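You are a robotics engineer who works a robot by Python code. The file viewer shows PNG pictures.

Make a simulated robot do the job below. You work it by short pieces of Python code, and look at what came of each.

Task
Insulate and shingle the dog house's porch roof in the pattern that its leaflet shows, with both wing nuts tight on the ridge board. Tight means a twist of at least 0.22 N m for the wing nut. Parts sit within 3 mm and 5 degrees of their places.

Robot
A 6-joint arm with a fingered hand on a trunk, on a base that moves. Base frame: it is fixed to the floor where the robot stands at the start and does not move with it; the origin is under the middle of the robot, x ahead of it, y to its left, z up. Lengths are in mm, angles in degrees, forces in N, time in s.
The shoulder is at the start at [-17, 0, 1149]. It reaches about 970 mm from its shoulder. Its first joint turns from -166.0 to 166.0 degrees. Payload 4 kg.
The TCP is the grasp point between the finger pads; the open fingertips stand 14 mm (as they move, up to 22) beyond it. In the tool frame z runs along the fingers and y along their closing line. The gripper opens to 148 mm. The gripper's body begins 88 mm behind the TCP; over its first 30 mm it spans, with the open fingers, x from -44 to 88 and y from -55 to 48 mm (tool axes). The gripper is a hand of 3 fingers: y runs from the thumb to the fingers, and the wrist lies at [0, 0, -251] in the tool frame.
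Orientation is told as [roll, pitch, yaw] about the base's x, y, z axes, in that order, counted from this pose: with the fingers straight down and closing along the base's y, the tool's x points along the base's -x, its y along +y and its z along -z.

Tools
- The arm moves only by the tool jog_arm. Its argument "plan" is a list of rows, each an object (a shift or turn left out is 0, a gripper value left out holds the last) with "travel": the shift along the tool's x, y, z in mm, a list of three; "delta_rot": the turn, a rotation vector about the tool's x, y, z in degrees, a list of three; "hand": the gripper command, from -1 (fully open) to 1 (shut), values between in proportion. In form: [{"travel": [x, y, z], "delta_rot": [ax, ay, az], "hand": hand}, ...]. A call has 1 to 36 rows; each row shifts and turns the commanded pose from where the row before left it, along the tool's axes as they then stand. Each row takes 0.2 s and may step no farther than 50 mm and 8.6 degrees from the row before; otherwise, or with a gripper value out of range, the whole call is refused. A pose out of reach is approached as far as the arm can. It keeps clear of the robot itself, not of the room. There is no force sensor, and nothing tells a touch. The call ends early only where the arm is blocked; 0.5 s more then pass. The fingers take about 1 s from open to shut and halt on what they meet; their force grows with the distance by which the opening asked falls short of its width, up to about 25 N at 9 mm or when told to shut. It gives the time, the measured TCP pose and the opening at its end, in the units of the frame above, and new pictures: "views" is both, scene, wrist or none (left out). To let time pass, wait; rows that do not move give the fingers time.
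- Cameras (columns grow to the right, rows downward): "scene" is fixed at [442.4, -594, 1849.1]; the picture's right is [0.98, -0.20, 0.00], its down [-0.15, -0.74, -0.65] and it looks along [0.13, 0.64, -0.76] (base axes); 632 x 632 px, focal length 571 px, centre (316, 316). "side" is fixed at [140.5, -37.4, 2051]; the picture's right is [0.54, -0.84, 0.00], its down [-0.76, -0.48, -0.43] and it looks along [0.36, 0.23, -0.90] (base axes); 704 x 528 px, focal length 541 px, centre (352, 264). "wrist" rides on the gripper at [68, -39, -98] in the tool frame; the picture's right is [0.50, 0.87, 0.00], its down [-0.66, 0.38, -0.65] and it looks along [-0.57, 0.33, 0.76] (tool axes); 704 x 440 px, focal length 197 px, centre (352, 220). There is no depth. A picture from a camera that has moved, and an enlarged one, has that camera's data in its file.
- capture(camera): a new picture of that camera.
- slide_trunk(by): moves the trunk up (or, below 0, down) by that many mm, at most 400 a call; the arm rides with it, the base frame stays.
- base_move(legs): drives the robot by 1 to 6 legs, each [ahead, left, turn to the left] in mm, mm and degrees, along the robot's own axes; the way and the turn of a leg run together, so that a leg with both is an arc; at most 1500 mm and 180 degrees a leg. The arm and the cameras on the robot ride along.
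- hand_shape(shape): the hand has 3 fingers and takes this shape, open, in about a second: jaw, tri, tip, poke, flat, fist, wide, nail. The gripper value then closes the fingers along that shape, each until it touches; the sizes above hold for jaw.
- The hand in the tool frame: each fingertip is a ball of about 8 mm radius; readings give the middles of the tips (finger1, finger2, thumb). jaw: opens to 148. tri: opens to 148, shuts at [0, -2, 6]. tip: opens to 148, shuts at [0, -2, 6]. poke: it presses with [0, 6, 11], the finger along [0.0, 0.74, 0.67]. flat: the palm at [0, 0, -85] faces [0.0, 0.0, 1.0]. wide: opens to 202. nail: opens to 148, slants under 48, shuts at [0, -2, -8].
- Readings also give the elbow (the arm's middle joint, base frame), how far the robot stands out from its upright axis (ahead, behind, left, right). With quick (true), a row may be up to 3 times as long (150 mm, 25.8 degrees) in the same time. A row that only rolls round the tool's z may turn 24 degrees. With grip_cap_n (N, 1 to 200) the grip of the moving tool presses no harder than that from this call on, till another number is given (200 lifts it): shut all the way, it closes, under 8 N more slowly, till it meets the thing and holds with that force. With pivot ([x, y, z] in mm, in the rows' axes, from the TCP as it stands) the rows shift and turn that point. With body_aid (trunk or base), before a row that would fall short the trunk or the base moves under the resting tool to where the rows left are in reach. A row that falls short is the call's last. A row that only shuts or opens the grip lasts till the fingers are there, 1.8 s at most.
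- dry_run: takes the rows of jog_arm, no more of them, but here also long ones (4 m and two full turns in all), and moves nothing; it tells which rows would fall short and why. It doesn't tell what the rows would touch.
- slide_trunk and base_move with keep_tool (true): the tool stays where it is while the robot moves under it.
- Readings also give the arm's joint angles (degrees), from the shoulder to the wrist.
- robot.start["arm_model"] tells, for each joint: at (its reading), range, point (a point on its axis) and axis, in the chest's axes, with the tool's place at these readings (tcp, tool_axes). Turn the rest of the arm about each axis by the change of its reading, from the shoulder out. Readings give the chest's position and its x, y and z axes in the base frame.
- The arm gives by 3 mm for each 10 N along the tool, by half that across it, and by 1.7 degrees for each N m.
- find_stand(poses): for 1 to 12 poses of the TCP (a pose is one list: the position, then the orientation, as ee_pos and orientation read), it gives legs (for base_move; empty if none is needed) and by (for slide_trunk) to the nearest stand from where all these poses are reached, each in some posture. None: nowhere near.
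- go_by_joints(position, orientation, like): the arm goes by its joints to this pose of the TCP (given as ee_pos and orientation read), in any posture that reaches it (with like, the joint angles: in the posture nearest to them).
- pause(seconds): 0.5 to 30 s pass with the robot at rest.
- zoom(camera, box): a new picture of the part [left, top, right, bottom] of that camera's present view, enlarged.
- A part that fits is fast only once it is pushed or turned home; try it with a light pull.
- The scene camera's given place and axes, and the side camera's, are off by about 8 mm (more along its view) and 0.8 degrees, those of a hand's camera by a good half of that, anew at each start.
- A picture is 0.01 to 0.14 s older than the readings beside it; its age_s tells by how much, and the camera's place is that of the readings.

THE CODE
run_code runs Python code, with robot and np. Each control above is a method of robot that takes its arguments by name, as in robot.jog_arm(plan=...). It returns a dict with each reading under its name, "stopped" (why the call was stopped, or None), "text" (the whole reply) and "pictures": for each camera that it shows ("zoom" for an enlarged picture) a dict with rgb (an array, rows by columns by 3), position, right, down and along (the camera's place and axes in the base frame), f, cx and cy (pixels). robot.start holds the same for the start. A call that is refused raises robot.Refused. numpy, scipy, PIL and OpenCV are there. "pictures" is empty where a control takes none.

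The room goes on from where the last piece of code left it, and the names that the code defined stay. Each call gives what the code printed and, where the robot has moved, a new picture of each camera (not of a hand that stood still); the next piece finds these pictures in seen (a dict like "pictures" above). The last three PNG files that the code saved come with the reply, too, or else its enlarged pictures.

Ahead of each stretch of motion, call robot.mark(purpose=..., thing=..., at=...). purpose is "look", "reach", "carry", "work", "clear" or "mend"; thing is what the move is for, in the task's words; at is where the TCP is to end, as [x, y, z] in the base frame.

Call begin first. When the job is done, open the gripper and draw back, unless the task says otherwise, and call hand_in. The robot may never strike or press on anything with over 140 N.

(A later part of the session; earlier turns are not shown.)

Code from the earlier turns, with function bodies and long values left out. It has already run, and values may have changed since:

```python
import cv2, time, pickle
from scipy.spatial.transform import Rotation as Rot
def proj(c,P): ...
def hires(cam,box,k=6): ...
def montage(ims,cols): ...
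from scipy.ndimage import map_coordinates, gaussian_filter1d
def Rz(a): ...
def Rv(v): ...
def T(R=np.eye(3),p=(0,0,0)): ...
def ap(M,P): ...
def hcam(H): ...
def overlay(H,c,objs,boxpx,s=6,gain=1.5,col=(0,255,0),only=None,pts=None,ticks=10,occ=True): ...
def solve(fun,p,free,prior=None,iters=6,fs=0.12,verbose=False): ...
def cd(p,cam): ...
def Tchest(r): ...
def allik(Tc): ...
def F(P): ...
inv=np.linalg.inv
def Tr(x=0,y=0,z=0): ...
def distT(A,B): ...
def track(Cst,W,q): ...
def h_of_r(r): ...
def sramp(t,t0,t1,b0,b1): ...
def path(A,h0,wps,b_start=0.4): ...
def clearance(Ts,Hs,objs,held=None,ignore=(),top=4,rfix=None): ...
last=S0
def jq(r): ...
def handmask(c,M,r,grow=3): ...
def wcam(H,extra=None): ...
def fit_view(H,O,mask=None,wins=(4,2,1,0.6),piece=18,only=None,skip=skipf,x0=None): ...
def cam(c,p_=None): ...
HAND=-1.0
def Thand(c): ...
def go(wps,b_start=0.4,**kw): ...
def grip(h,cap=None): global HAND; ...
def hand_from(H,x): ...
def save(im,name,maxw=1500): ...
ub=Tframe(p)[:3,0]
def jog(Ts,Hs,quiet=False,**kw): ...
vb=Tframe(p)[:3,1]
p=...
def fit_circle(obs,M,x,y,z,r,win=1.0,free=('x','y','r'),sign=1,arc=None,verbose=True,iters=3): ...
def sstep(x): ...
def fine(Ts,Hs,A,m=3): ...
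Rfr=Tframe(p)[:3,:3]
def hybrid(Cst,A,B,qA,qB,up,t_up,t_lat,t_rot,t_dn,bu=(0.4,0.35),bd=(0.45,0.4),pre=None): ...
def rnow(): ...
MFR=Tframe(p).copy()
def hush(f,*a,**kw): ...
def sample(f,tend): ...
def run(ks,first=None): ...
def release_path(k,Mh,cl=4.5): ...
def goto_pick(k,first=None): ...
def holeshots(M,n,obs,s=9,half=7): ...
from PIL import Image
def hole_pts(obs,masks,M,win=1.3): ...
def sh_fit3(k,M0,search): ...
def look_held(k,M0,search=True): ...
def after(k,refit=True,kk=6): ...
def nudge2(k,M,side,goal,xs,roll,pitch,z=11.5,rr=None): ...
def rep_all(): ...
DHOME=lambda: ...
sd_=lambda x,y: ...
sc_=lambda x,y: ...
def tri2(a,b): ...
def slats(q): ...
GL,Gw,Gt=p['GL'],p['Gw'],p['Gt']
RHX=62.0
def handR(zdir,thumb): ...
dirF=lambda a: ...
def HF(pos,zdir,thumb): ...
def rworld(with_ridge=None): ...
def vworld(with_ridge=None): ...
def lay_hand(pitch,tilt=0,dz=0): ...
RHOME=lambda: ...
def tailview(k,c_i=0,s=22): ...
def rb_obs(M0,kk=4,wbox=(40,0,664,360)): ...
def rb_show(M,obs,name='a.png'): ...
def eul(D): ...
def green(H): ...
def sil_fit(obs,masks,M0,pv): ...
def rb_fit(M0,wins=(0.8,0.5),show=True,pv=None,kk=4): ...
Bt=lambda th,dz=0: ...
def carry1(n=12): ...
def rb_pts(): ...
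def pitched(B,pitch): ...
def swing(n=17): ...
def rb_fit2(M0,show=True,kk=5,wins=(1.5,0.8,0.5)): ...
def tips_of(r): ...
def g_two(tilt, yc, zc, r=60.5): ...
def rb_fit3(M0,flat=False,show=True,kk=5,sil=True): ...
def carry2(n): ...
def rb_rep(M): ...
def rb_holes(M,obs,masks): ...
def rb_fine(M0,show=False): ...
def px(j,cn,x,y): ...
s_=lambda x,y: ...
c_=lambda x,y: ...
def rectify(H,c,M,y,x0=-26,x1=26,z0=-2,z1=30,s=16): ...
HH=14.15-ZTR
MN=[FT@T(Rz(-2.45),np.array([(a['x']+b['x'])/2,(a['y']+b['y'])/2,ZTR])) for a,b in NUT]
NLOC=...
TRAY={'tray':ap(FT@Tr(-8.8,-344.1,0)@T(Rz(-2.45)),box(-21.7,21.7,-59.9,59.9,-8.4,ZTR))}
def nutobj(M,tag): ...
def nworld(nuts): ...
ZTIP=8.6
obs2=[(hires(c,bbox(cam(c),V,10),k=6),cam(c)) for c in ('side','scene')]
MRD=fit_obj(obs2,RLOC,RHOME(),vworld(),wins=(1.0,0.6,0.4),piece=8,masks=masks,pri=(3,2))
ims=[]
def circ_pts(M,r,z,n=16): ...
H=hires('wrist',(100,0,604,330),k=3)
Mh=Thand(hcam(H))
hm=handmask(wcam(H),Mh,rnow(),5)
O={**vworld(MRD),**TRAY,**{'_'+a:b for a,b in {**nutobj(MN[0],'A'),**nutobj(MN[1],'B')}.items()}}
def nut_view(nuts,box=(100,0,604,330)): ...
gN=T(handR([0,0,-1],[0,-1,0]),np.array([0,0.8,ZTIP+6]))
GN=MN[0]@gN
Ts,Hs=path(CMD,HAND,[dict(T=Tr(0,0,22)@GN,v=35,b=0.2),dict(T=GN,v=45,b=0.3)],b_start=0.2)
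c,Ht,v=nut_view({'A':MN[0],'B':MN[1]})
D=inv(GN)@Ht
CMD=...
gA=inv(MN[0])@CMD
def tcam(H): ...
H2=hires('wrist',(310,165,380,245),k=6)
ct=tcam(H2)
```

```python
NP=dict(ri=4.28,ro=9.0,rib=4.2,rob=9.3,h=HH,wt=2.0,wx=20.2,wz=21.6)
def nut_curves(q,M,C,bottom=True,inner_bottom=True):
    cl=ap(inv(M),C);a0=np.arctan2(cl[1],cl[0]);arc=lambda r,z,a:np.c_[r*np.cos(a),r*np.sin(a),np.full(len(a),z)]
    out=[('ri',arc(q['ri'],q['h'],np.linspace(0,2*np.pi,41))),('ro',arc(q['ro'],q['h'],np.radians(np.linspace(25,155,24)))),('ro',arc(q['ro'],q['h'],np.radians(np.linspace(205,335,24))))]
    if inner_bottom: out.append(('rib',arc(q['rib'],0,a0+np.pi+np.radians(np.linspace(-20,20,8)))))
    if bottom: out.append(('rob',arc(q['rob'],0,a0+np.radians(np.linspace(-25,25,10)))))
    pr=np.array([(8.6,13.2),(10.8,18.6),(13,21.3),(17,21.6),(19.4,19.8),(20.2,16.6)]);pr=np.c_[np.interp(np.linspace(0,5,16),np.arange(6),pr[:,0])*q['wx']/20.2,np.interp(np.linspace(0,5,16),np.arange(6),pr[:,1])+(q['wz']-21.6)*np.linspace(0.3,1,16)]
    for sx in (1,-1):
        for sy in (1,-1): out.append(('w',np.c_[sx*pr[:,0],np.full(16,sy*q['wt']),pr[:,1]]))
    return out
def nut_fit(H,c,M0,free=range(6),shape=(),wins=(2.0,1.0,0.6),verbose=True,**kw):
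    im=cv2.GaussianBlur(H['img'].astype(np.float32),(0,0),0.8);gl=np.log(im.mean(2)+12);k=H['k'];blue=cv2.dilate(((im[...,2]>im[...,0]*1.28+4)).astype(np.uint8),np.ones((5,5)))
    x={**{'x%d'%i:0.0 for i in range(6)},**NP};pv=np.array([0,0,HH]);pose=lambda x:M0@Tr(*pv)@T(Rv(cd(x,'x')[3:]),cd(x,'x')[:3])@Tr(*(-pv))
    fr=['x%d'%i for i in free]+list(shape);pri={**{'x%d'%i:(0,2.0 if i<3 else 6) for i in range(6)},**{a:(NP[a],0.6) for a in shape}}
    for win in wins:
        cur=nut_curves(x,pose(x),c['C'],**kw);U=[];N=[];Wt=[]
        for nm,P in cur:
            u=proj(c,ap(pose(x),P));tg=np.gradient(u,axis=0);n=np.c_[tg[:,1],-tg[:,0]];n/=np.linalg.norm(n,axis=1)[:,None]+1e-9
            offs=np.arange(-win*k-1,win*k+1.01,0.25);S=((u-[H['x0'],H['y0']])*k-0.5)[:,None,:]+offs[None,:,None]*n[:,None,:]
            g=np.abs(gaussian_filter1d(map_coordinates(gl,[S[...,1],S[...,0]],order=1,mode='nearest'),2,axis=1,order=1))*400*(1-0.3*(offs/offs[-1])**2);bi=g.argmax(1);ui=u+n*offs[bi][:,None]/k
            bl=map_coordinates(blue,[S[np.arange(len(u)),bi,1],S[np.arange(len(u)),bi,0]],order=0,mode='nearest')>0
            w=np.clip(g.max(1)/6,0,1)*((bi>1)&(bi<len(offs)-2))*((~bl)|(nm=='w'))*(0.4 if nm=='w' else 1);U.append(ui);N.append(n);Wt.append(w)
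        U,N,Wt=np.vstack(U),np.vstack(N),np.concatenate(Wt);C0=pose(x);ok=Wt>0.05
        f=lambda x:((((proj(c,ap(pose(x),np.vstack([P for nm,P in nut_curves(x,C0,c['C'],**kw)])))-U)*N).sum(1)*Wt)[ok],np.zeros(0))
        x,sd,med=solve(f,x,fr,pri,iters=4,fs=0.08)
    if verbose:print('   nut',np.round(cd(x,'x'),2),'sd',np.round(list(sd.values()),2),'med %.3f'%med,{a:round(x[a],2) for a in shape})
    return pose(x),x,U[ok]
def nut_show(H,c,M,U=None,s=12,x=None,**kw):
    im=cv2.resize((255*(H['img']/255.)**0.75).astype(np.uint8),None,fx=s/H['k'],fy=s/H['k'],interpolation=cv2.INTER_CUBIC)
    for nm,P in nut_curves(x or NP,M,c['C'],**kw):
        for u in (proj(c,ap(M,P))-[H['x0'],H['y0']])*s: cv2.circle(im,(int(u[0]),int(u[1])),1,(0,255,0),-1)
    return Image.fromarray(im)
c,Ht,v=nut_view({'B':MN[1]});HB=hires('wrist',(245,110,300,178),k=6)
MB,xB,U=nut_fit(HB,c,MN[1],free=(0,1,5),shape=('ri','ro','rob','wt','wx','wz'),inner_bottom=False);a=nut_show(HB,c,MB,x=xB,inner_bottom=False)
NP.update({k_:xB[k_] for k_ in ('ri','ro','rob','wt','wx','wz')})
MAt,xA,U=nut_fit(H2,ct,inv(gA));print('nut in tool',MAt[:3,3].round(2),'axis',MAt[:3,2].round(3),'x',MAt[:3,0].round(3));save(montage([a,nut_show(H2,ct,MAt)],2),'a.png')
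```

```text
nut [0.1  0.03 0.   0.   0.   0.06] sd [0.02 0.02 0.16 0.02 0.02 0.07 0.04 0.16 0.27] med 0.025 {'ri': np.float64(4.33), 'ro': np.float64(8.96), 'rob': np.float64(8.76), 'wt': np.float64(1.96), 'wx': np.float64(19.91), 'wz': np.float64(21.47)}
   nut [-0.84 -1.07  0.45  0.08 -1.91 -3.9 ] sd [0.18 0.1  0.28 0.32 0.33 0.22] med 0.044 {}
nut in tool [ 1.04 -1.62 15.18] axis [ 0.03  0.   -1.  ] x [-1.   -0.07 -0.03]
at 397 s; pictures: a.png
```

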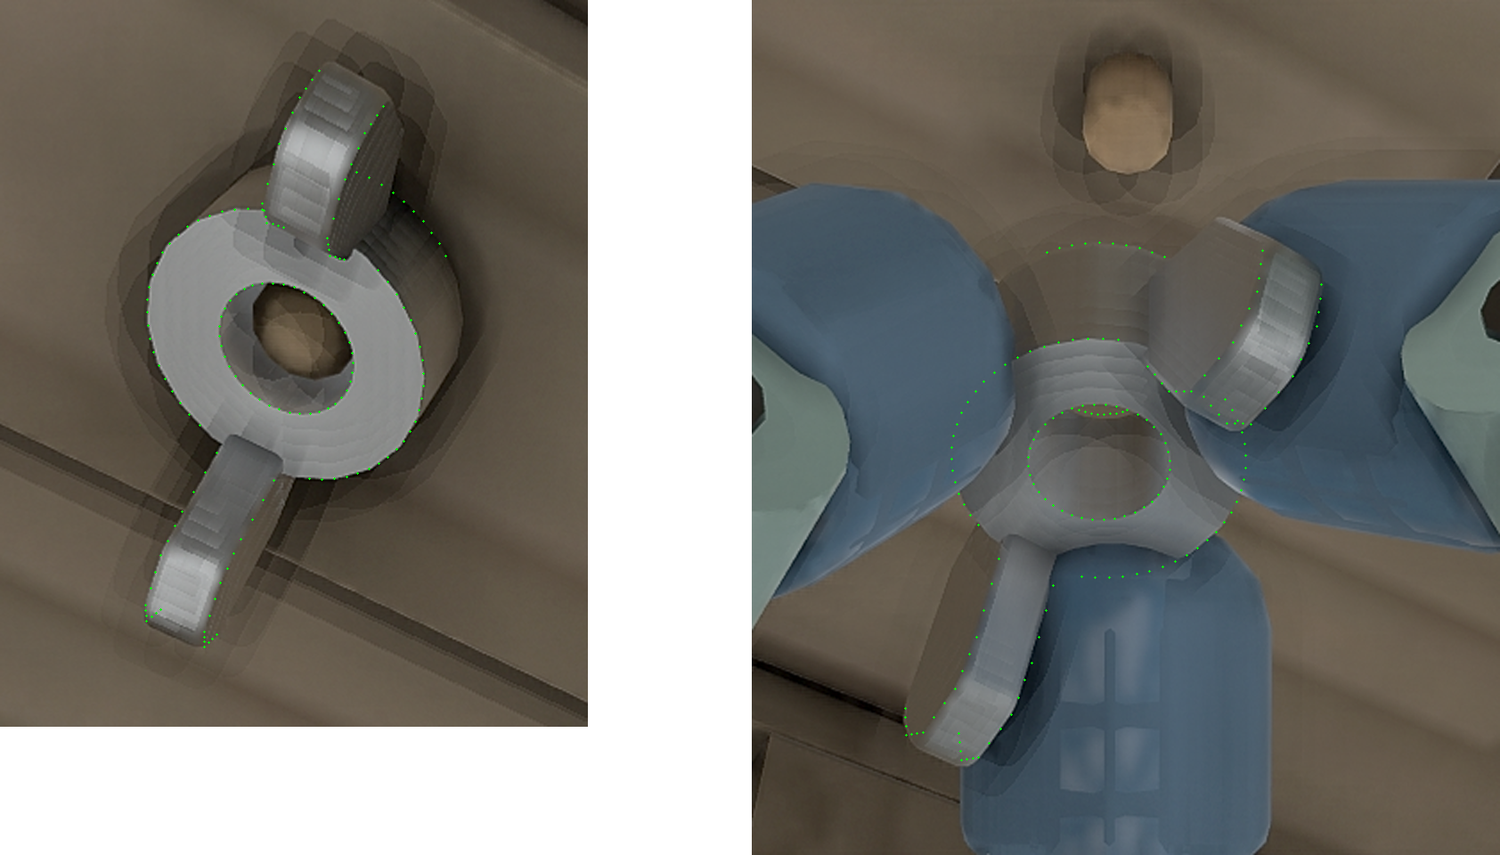

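```python
STP=[ap(MFR,np.array([376.7,119.9,84.45])),ap(MFR,np.array([376.85,-119.9,84.4]))]
ZB=F(ap(MRD,np.array([RHX,0,Gt])))[2];print('board top',ZB)
def nut_at(j,yaw,z): 
    P=STP[j].copy();P[2]=p['zt']+z;return T(Rfr@Rz(yaw),P)
Cst=Tchest(last);O=nworld({})
for j in (0,1):
    for z,r in ((84,15),(84,32),(ZB,15),(ZB,31)):
        Ms=[nut_at(j,a,z)@T(gN[:3,:3],[0,0,ZTIP+6.5]) for a in range(0,360,10)];print(j,z.__round__(1),r,clearance(Ms,[0]*36,{a:b for a,b in O.items() if a in('leaf','railL','railR')},rfix=r,top=2))
for yaw in (60,70,80):print(yaw,[q.round(0).tolist() for q in allik(inv(Cst)@nut_at(0,yaw,84)@inv(MAt))])
def nut_carry(j,yaw,gt,hover=19):
    Hv=nut_at(j,yaw,84.45+hover)@inv(gt);QS=[q for q in allik(inv(Cst)@Hv) if q[4]>0][0];up=p['zt']+138-CMD[2,3]
    f=hybrid(Cst,CMD,Hv,jq(last),QS,up,(0.12,0.6),(0.45,2.0),(0.4,2.0),(1.75,2.3),bu=(0.24,0.35));Ts=sample(f,2.5);Ts[-1]=Hv
    W,Hh=fine(Ts,[1]*99,CMD,3);c=clearance(W[2:],Hh[2:],nworld({}),held=ap(gt,np.vstack(list(NLOC.values()))),rfix=15,top=4);Q=track(Cst,Ts,jq(last))
    print(len(Ts),c,Q[-1].round(0),np.abs(np.diff(Q,axis=0)).max(0).round(0));return Ts,c[0][1][0]
Ts,cl=nut_carry(0,80,MAt)
```

```text
board top 72.33178275062244
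0 84 15 [(('hand', 'leaf'), (24.6, 9, 16)), (('hand', 'railL'), (39.7, 30, 2))]
0 84 32 [(('hand', 'leaf'), (19.4, 9, 14)), (('hand', 'railL'), (31.9, 30, 1))]
0 72.3 15 [(('hand', 'leaf'), (18.7, 9, 16)), (('hand', 'railL'), (34.6, 6, 8))]
0 72.3 31 [(('hand', 'leaf'), (14.1, 33, 8)), (('hand', 'railL'), (27.3, 30, 1))]
1 84 15 [(('hand', 'leaf'), (16.2, 33, 10)), (('hand', 'railR'), (39.7, 24, 8))]
1 84 32 [(('hand', 'leaf'), (11.0, 33, 8)), (('hand', 'railR'), (31.9, 24, 7))]
1 72.3 15 [(('hand', 'leaf'), (10.2, 9, 16)), (('hand', 'railR'), (34.6, 0, 14))]
1 72.3 31 [(('hand', 'leaf'), (5.6, 9, 14)), (('hand', 'railR'), (27.3, 24, 7))]
60 [[31.0, 69.0, 34.0, -179.0, -74.0, 36.0], [31.0, 70.0, 34.0, 1.0, 74.0, -144.0]]
70 [[31.0, 69.0, 35.0, -180.0, -73.0, 26.0], [31.0, 69.0, 35.0, 0.0, 73.0, -154.0]]
80 [[31.0, 68.0, 37.0, -180.0, -72.0, 17.0], [31.0, 68.0, 37.0, 0.0, 72.0, -163.0]]
13 [(('held', 'stud0'), (18.4, 36)), (('hand', 'stud0'), (18.7, 36, 6)), (('held', 'ridge'), (31.0, 36)), (('hand', 'ridge'), (31.3, 36, 6))] [  31.   67.   36.    0.   74. -163.] [ 9.  8. 16.  1.  8.  4.]
at 397 s; pictures: none, as the robot has not moved
```

```python
Ts,cl=nut_carry(0,76,MAt);assert cl>10
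robot.mark(purpose='carry',thing='wing nut',at=[round(float(x)) for x in (nut_at(0,76,82)@inv(MAt))[:3,3]])
assert jog(Ts,[1]*len(Ts),quick=True)
def ridge_view(box=(0,0,704,400),wins=(4,2,1,0.6)):
    H=hires('wrist',box,k=3);Mh=Thand(hcam(H));hm=handmask(wcam(H),Mh,rnow(),5)
    v=fit_view(H,vworld(MRD),hm,wins=wins,piece=12);return wcam(H,v['x']),hand_from(H,v['x']),v,H
c,Ht,v,H=ridge_view();print(np.round(v['x'],2),np.round(v['sd'],2),v['med'],'true-CMD',(F(Ht[:3,3])-F(CMD[:3,3])).round(1),np.degrees(Rot.from_matrix(Ht[:3,:3]@CMD[:3,:3].T).as_rotvec()).round(2))
H2=hires('wrist',(310,160,380,245),k=6);MAt,xA,U=nut_fit(H2,tcam(H2),MAt);Mn=Ht@MAt;print('nut base - stud top (F)',(F(Mn[:3,3])-F(STP[0])).round(2),'axis',(Rfr.T@Mn[:3,2]).round(3))
im=nut_show(H2,c,Mn);im=np.array(im)
for r_,z in ((3.1,0),(4,-12.1)):
    for u in (proj(c,circ_pts(T(np.eye(3),STP[0]),r_,z))-[H2['x0'],H2['y0']])*12: cv2.circle(im,(int(u[0]),int(u[1])),2,(255,0,255),1)
Hs_=hires('scene',(322,225,368,278),k=6);im2=nut_show(Hs_,cam('scene'),Mn,s=19)
save(montage([Image.fromarray(im),im2],2),'a.png')
```

```text
13 [(('held', 'stud0'), (18.4, 36)), (('hand', 'stud0'), (18.7, 36, 6)), (('held', 'ridge'), (31.0, 36)), (('hand', 'ridge'), (31.3, 36, 6))] [  31.   67.   36.    0.   74. -160.] [ 9.  8. 16.  1.  8.  4.]
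t 400.0 stopped None | pos [697.8, 335.3, 946.0] [0.5, 2.3, 102.5] F [374.9  123.47 117.61] | w 12.5 tips [[13.0, 7.1, 6.7], [-9.9, 5.5, 6.6], [0.0, -15.5, 5.9]] | q [  30.9   68.    34.1    0.    75.8 -159.6]
   err(tool) [-1.82  0.98  3.92] [-0.36  0.46 -0.35]
   chain err (base) [-0.24 -1.27  1.54] [-0.14  0.15  0.07]
[ 1.33 -0.02 -0.79  0.03  0.09 -0.02] [0.1  0.13 0.07 0.02 0.02 0.02] 0.12849653456461962 true-CMD [-3.1  0.7 -2.9] [-0.52  0.37  0.39]
   nut [-0.25 -0.6   0.26  0.35  0.25 -0.46] sd [0.14 0.09 0.24 0.29 0.3  0.2 ] med 0.051 {}
nut base - stud top (F) [-2.81  0.17 16.31] axis [0.02 0.01 1.  ]
at 400 s; pictures: scene, wrist, side, a.png
```

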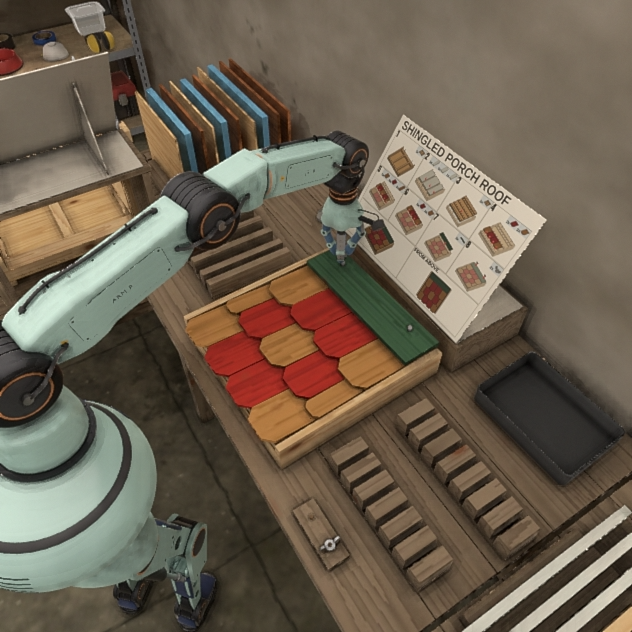

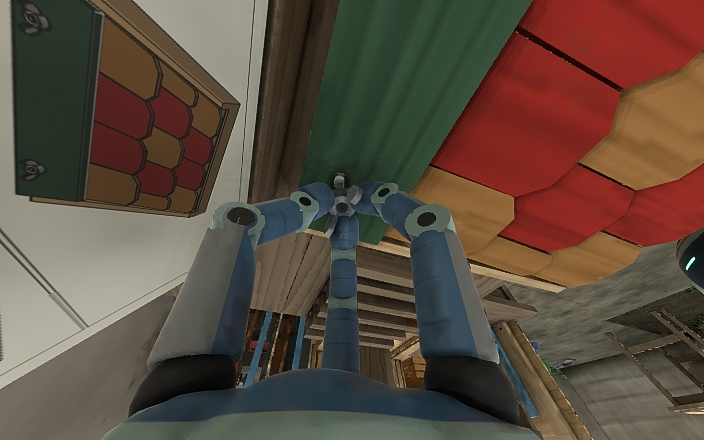

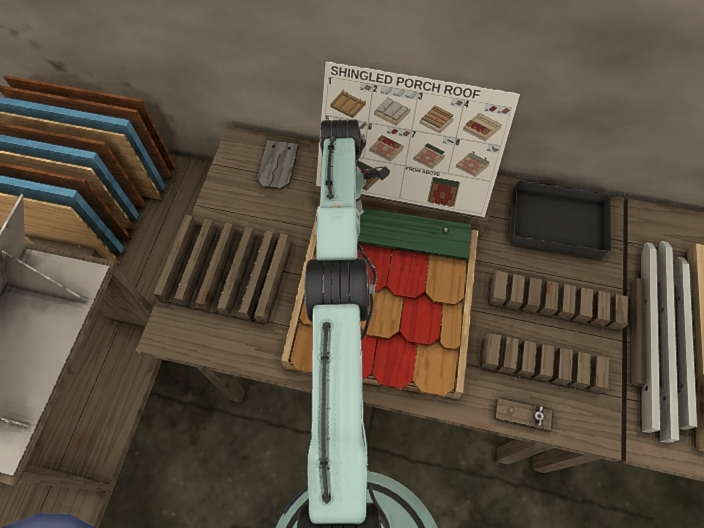

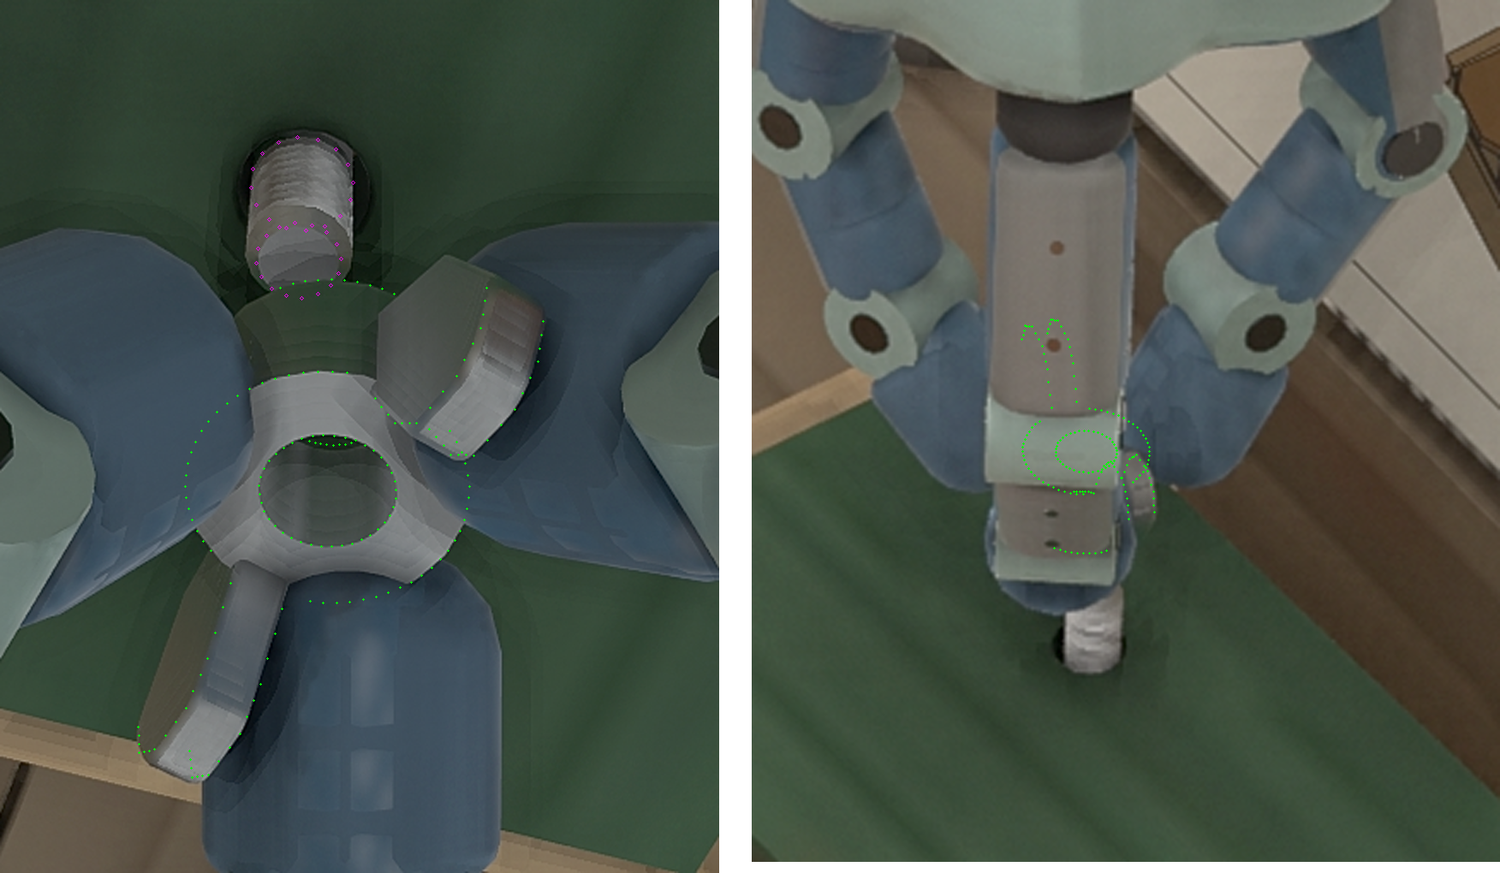

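```python
def nut_look(j,gt,show=True,tag='',**kw):
    c,Ht,v,H=ridge_view();H2=hires('wrist',(308,160,382,245),k=6);g,xA,U=nut_fit(H2,tcam(H2),gt,verbose=False,**kw);Mn=Ht@g;a=Rfr.T@Mn[:3,:3]
    print('  %s nut base - stud top'%tag,(F(Mn[:3,3])-F(STP[j])).round(2),'axis tilt',np.degrees(a[:2,2]).round(1),'yaw %.1f'%np.degrees(np.arctan2(a[1,0],a[0,0])),'| in tool',g[:3,3].round(1),'yaw %.1f'%np.degrees(np.arctan2(g[1,0],-g[0,0])),'| hand-CMD',(F(Ht[:3,3])-F(CMD[:3,3])).round(1),'q6 %.0f'%jq(last)[5],'view %.2f'%v['med'])
    im=np.array(nut_show(H2,c,Mn,s=8,**{k_:v_ for k_,v_ in kw.items() if k_ in('bottom','inner_bottom')}))
    for r_,z in ((3.1,0),(4,-12.1)):
        for u in (proj(c,circ_pts(T(np.eye(3),STP[j]),r_,z))-[H2['x0'],H2['y0']])*8: cv2.circle(im,(int(u[0]),int(u[1])),1,(255,0,255),-1)
    u=proj(cam('scene'),STP[j][None])[0];Hs_=hires('scene',(int(u[0])-18,int(u[1])-22,int(u[0])+18,int(u[1])+14),k=6);im2=nut_show(Hs_,cam('scene'),Mn,s=19)
    NSH.append(montage([Image.fromarray(im),im2],2))
    if show: save(montage(NSH[-2:],1) if len(NSH)>1 else NSH[0],'a.png');NSH.clear()
    return Mn,Ht,g
NSH=[]
CMD=Ht;Tg=nut_at(0,76,84.45+2.5)@inv(MAt)
assert go([dict(T=Tr(0,0,6)@Tg,v=25,w=5,b=0.2),dict(T=Tg,v=18,b=0.25)],b_start=0.2,quiet=True)
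Mn,Ht,MAt=nut_look(0,MAt)
```

```text
nut base - stud top [-0.41  0.3   3.81] axis tilt [-0.2  0.6] yaw 76.1 | in tool [ 2.1 -2.4 14.3] yaw -4.0 | hand-CMD [-0.6  0.9  0.6] q6 -160 view 0.14
at 401 s; pictures: scene, wrist, side, a.png
```

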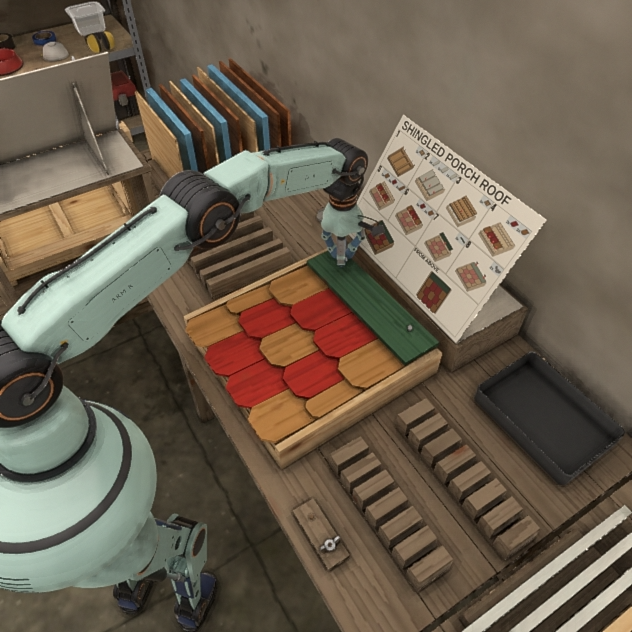

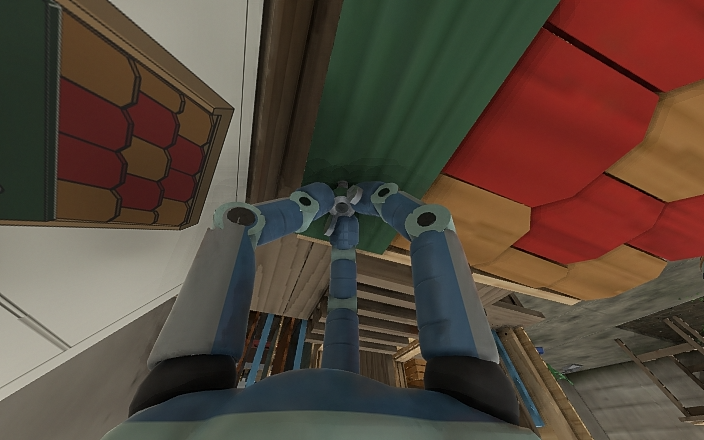

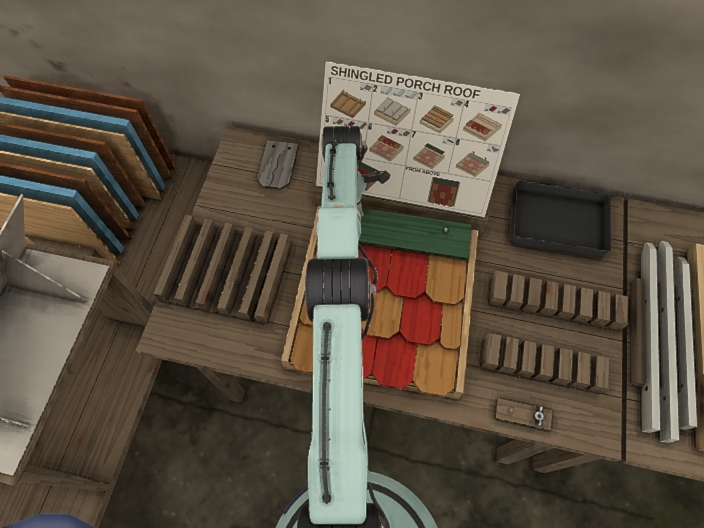

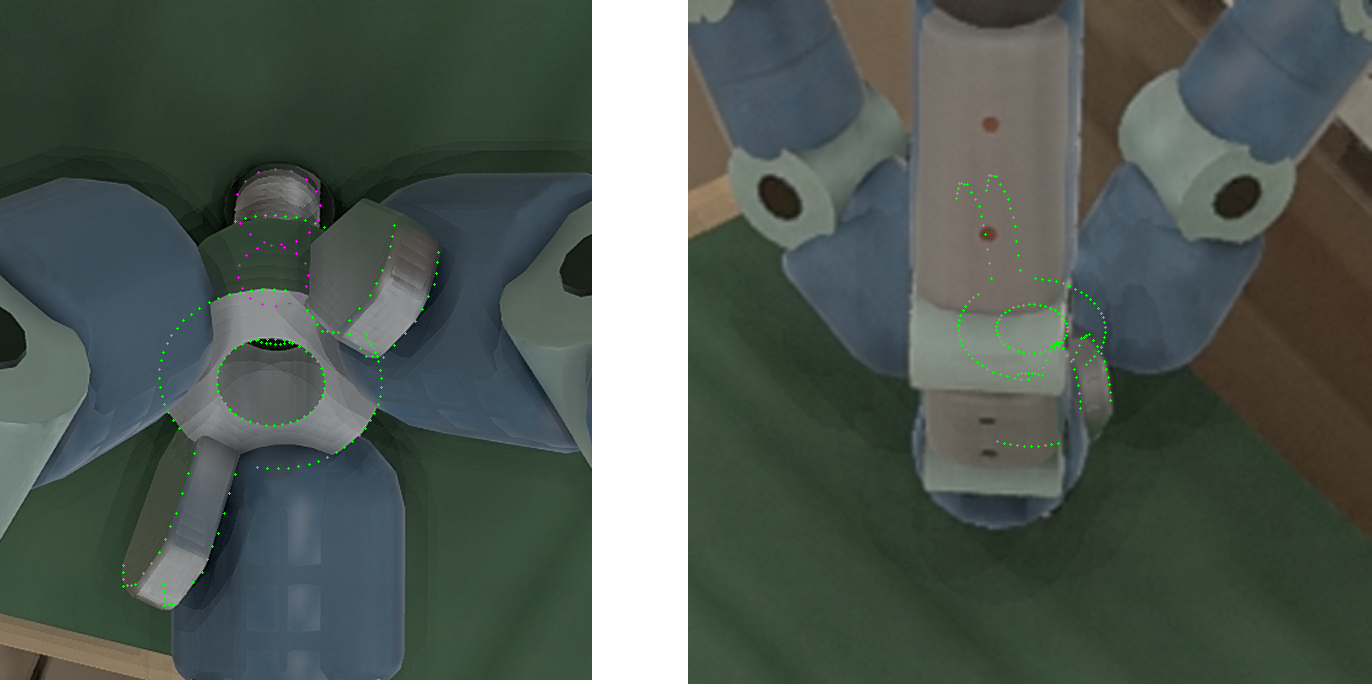

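```python
Dm=Tr(*(0.45*ub-0.7*vb))
assert go([dict(T=Tr(0,0,-2.5)@Dm@CMD,v=10,b=0.2),dict(T=Tr(0,0,-7.2)@Dm@CMD,v=12,b=0.25)],b_start=0.2,quiet=True)
Mn,Ht,MAt=nut_look(0,MAt,inner_bottom=False);print(last['fingertips'])
```

```text
nut base - stud top [-0.27 -0.46 -3.79] axis tilt [-1.   0.4] yaw 74.8 | in tool [ 1.5 -2.3 14.4] yaw -5.2 | hand-CMD [-0.9  0.3  0.4] q6 -160 view 0.14
[[12.1, 7.3, 6.2], [-9.9, 5.5, 6.6], [-0.3, -15.5, 5.1]]
at 402 s; pictures: scene, wrist, side, a.png
```

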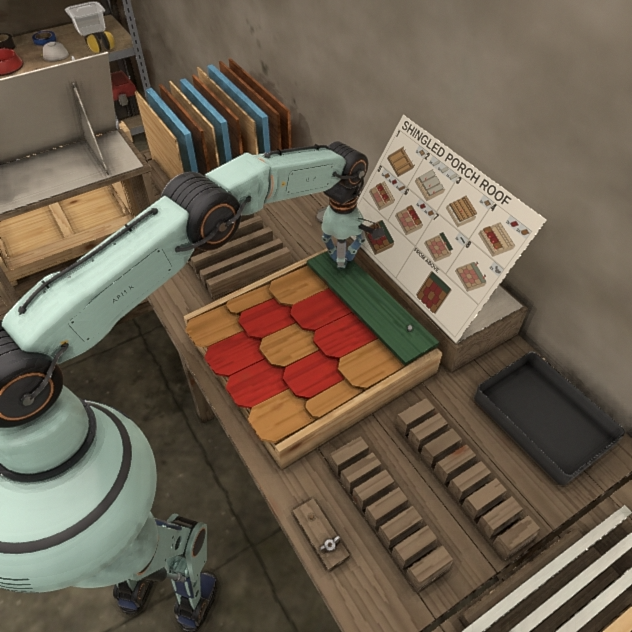

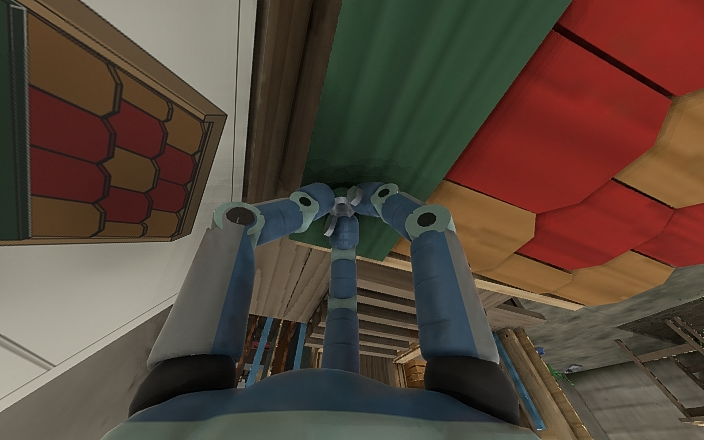

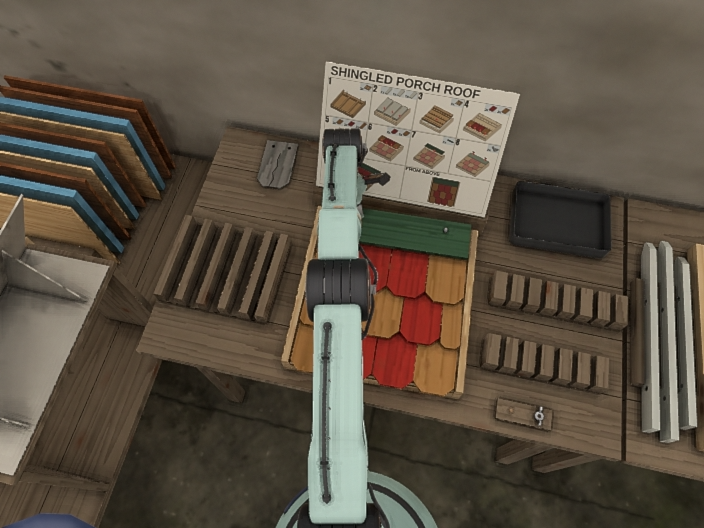

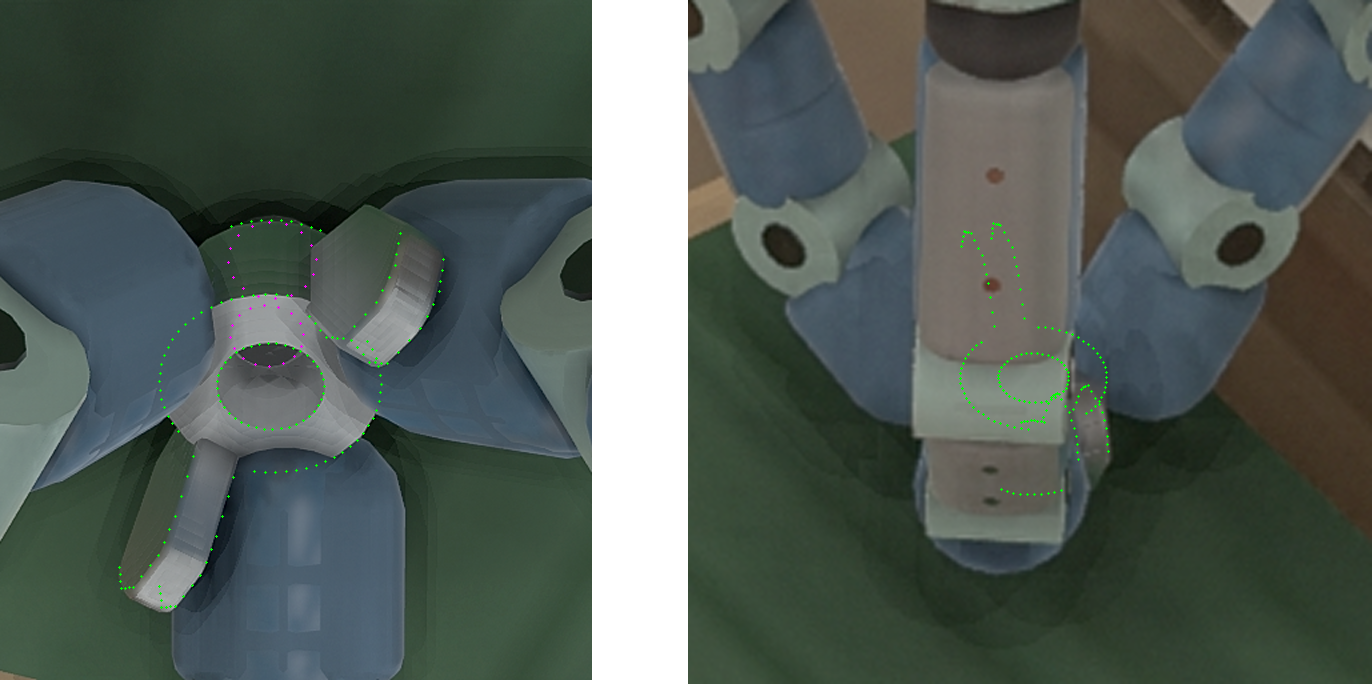

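```python
def turn_rows(A,P,ang,dz,step=20,dz0=0):
    n=max(1,int(np.ceil(abs(ang)/step))+(1 if abs(ang)>40 else 0));out=[]
    for i in range(1,n+1):
        s=float(sramp(i/n,1/n*0.75,1-1/n*0.75,1.5/n,1.5/n)) if n>3 else i/n
        out.append(Tr(0,0,-dz*s-dz0*min(1,i/2))@Tr(*P)@T(Rz(-ang*s))@Tr(*(-P))@A)
    return out
Pv=ap(CMD,MAt[:3,3]+[0.2,0.2,0]);Ts=turn_rows(CMD,Pv,320,1.1,dz0=1.2);print(len(Ts),max(distT(a,b)[1] for a,b in zip([CMD]+Ts[:-1],Ts)))
Q=track(Tchest(last),Ts,jq(last));print(Q[-1].round(0))
robot.mark(purpose='work',thing='wing nut',at=[round(float(x)) for x in Ts[-1][:3,3]])
assert jog(Ts,[1]*len(Ts),quick=True)
Mn,Ht,MAt=nut_look(0,MAt,inner_bottom=False)
```

```text
17 20.645161290322626
[ 31.  66.  42.   1.  68. 160.]
t 406.3 stopped None | pos [701.2, 333.0, 922.1] [-0.6, 1.6, 142.3] F [377.17 120.05  93.71] | w 12.9 tips [[11.7, 7.3, 4.7], [-10.9, 6.1, 6.1], [-0.1, -14.5, 6.1]] | q [ 31.3  66.7  40.9   0.8  68.  159.9]
   err(tool) [ 1.   -2.75  1.65] [ 0.35 -0.02  0.3 ]
   chain err (base) [ 0.35 -1.77  0.95] [ 0.16  0.05 -0.16]
   nut base - stud top [-0.06  0.09 -8.21] axis tilt [ 0.  -0.2] yaw 114.4 | in tool [ 1.  -2.  14.9] yaw -5.5 | hand-CMD [-0.1  0.5 -1.2] q6 160 view 0.12
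at 406 s; pictures: scene, wrist, side, a.png
```

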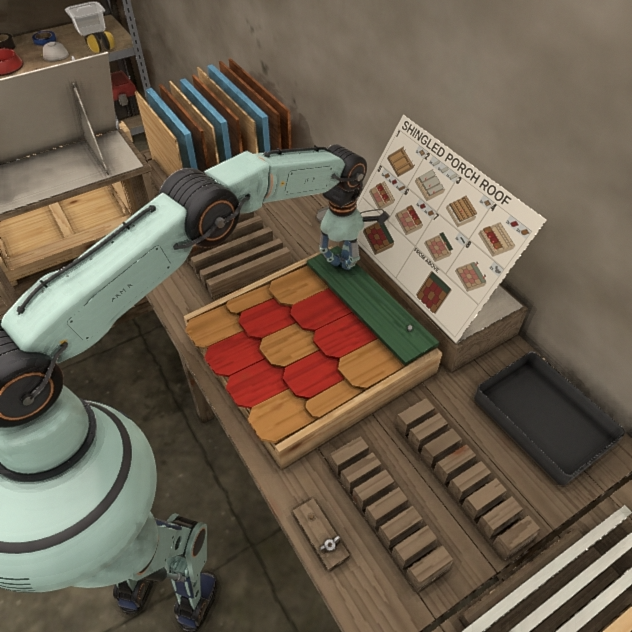

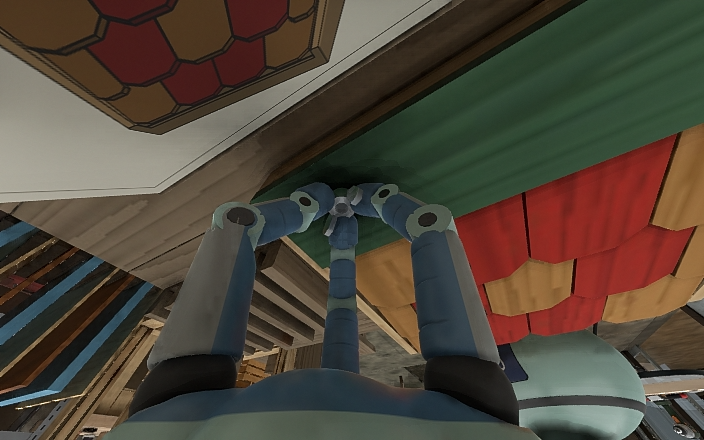

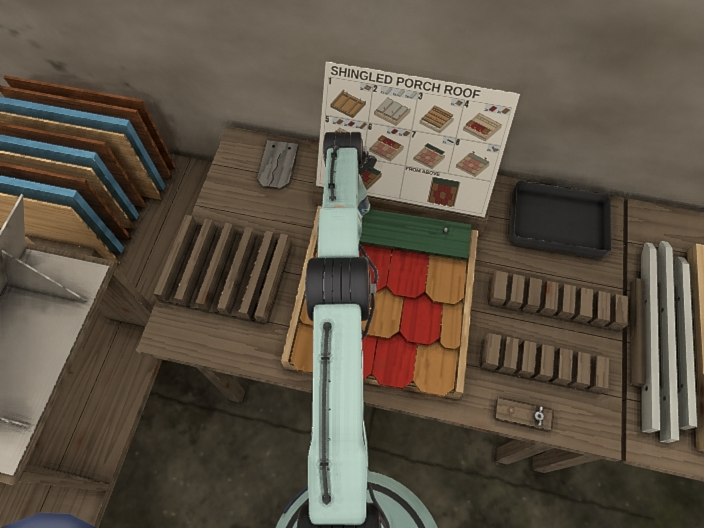

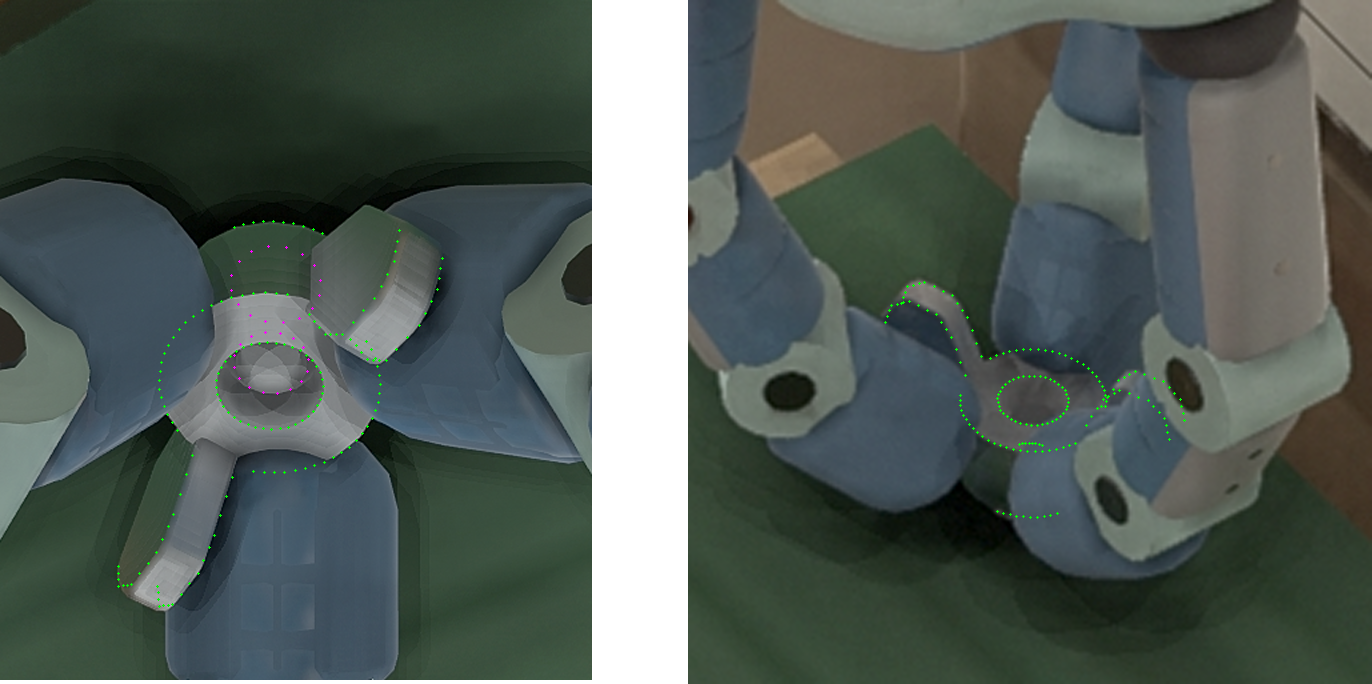

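```python
def yaw_of(M): a=Rfr.T@M[:3,:3];return np.degrees(np.arctan2(a[1,0],a[0,0]))
gV=T(gN[:3,:3],np.array([0,0,9.0+6]))
def regrip(j,Mn,Ht,back,ro=30,cap=12):
    global CMD
    CMD=Ht;z=F(Mn[:3,3])[2];B=nut_at(j,yaw_of(Mn)+back,z)@gV
    tot=back+((yaw_of(Mn)-yaw_of(CMD@inv(gV))+180)%360-180);n=int(np.ceil(tot/23.0))+1
    A=CMD;rv=Rot.from_matrix((B[:3,:3])@(Rz(tot)@A[:3,:3]).T).as_rotvec();Ts=[]
    for i in range(1,n+1):
        s=float(sramp(i/n,0.6/n,1-0.6/n,1.2/n,1.2/n));e=sstep(min(1,i/4))
        Ts.append(T(Rot.from_rotvec(rv*e).as_matrix()@Rz(tot*s)@A[:3,:3],A[:3,3]+(B[:3,3]-A[:3,3])*e))
    Q=track(Tchest(last),Ts,jq(last));assert Q is not None and np.abs(Q[:,5]).max()<170,Q[-1]
    robot.mark(purpose='work',thing='wing nut',at=[round(float(x)) for x in B[:3,3]])
    hush(grip,h_of_r(ro));assert jog(Ts,[h_of_r(ro)]*n,quiet=True,quick=True)
    return B
B=regrip(0,Mn,Ht,300)
c,Ht,v,H=ridge_view();print('hand vs aim',(F(Ht[:3,3])-F(B[:3,3])).round(1),eul(inv(B)@Ht),jq(last).round(0))
Mn2,Ht,g=nut_look(0,inv(Ht)@Mn,inner_bottom=False)
```

```text
hand vs aim [-0.  -0.3  1. ] [ 0.24 -0.04 -0.55] [  32.   69.   36.    2.   71. -136.]
   nut base - stud top [-0.03 -0.   -8.15] axis tilt [ 0.3 -0.4] yaw 115.0 | in tool [-0.2  0.2 16. ] yaw 60.0 | hand-CMD [-0.  -0.3  1. ] q6 -136 view 0.08
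at 411 s; pictures: scene, wrist, side, a.png
```

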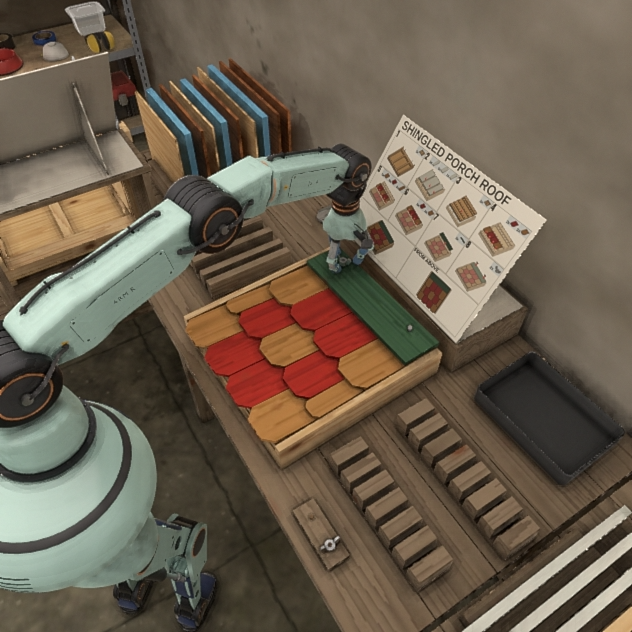

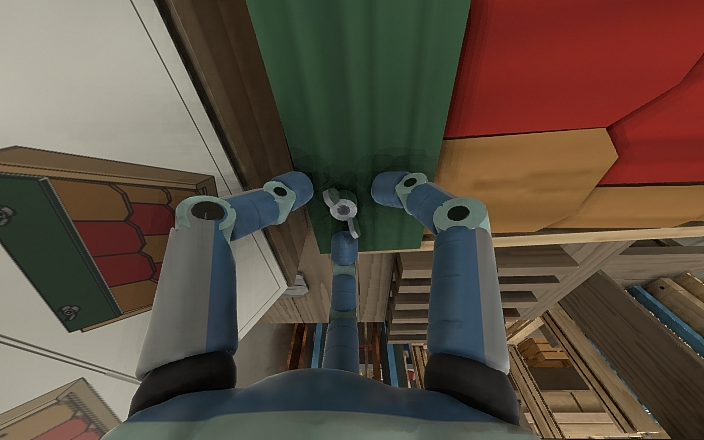

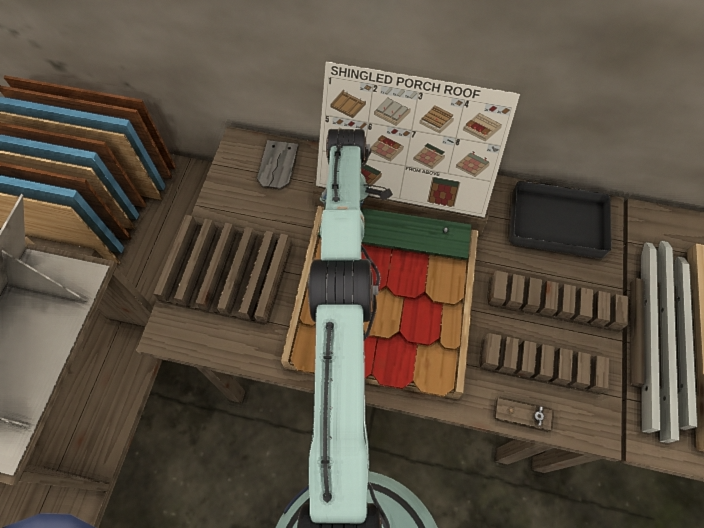

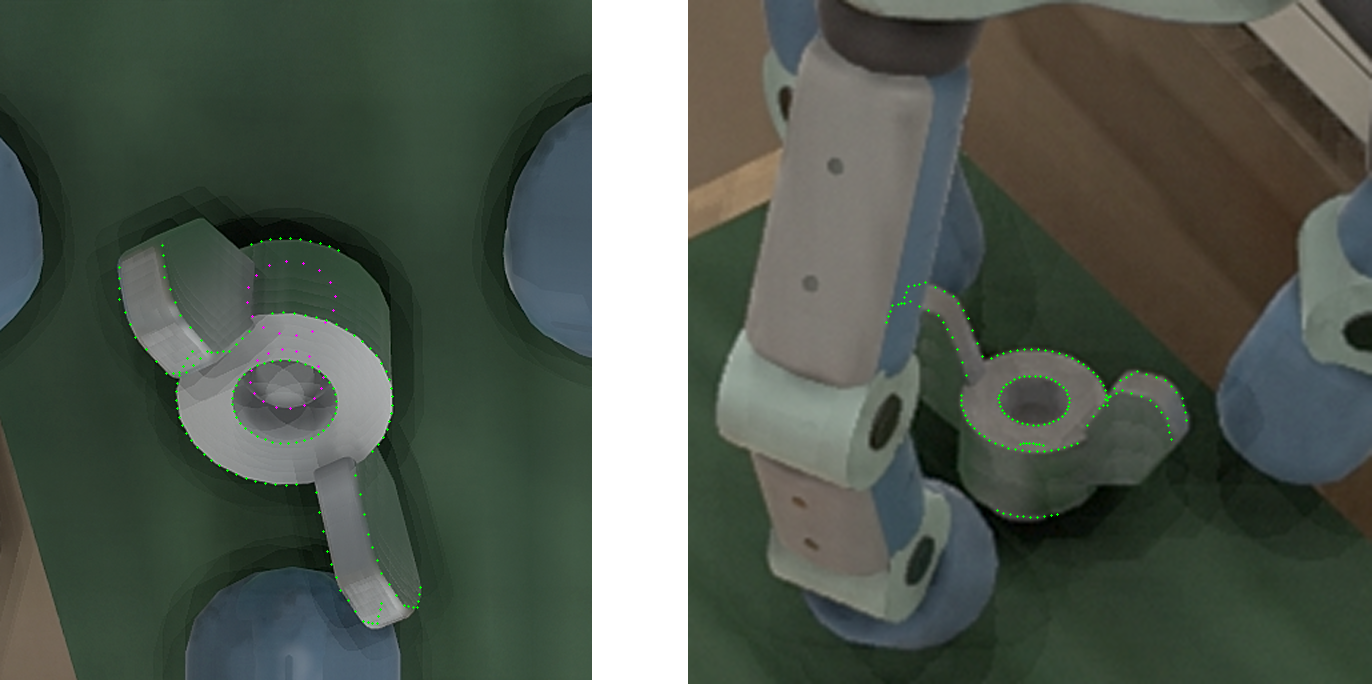

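```python
Mn=Mn2;CMD=Ht;B=Tr(0,0,-1.0)@Ht
robot.mark(purpose='work',thing='wing nut',at=[round(float(x)) for x in B[:3,3]])
assert jog([B],[HAND],quiet=True);hush(grip,1,200);print(last['fingertips'])
Ts=turn_rows(CMD,STP[0],220,2.5)
assert jog(Ts,[1]*len(Ts),quick=True)
g=inv(B)@Mn;Mn,Ht,g=nut_look(0,g,inner_bottom=False)
```

```text
[[12.4, 5.5, 5.7], [-12.9, 5.8, 4.6], [0.5, -12.4, 5.3]]
t 415.7 stopped None | pos [703.0, 335.4, 918.9] [-0.3, -0.4, -143.3] F [379.75 121.58  90.51] | w 13.5 tips [[11.8, 6.2, 4.6], [-11.7, 6.0, 5.5], [0.3, -11.3, 4.9]] | q [31.8 70.  34.5  2.5 72.5 84.5]
   err(tool) [ 2.99 -0.84  1.27] [ 0.06 -0.35  0.68]
   chain err (base) [-0.47 -0.7   1.12] [-0.04  0.27 -0.26]
   nut base - stud top [ -0.14   1.87 -11.4 ] axis tilt [-0.2 -2.3] yaw -108.4 | in tool [ 0.1 -0.2 15.5] yaw 57.2 | hand-CMD [-0.3  1.5 -0.2] q6 84 view 0.12
at 416 s; pictures: scene, wrist, side, a.png
```

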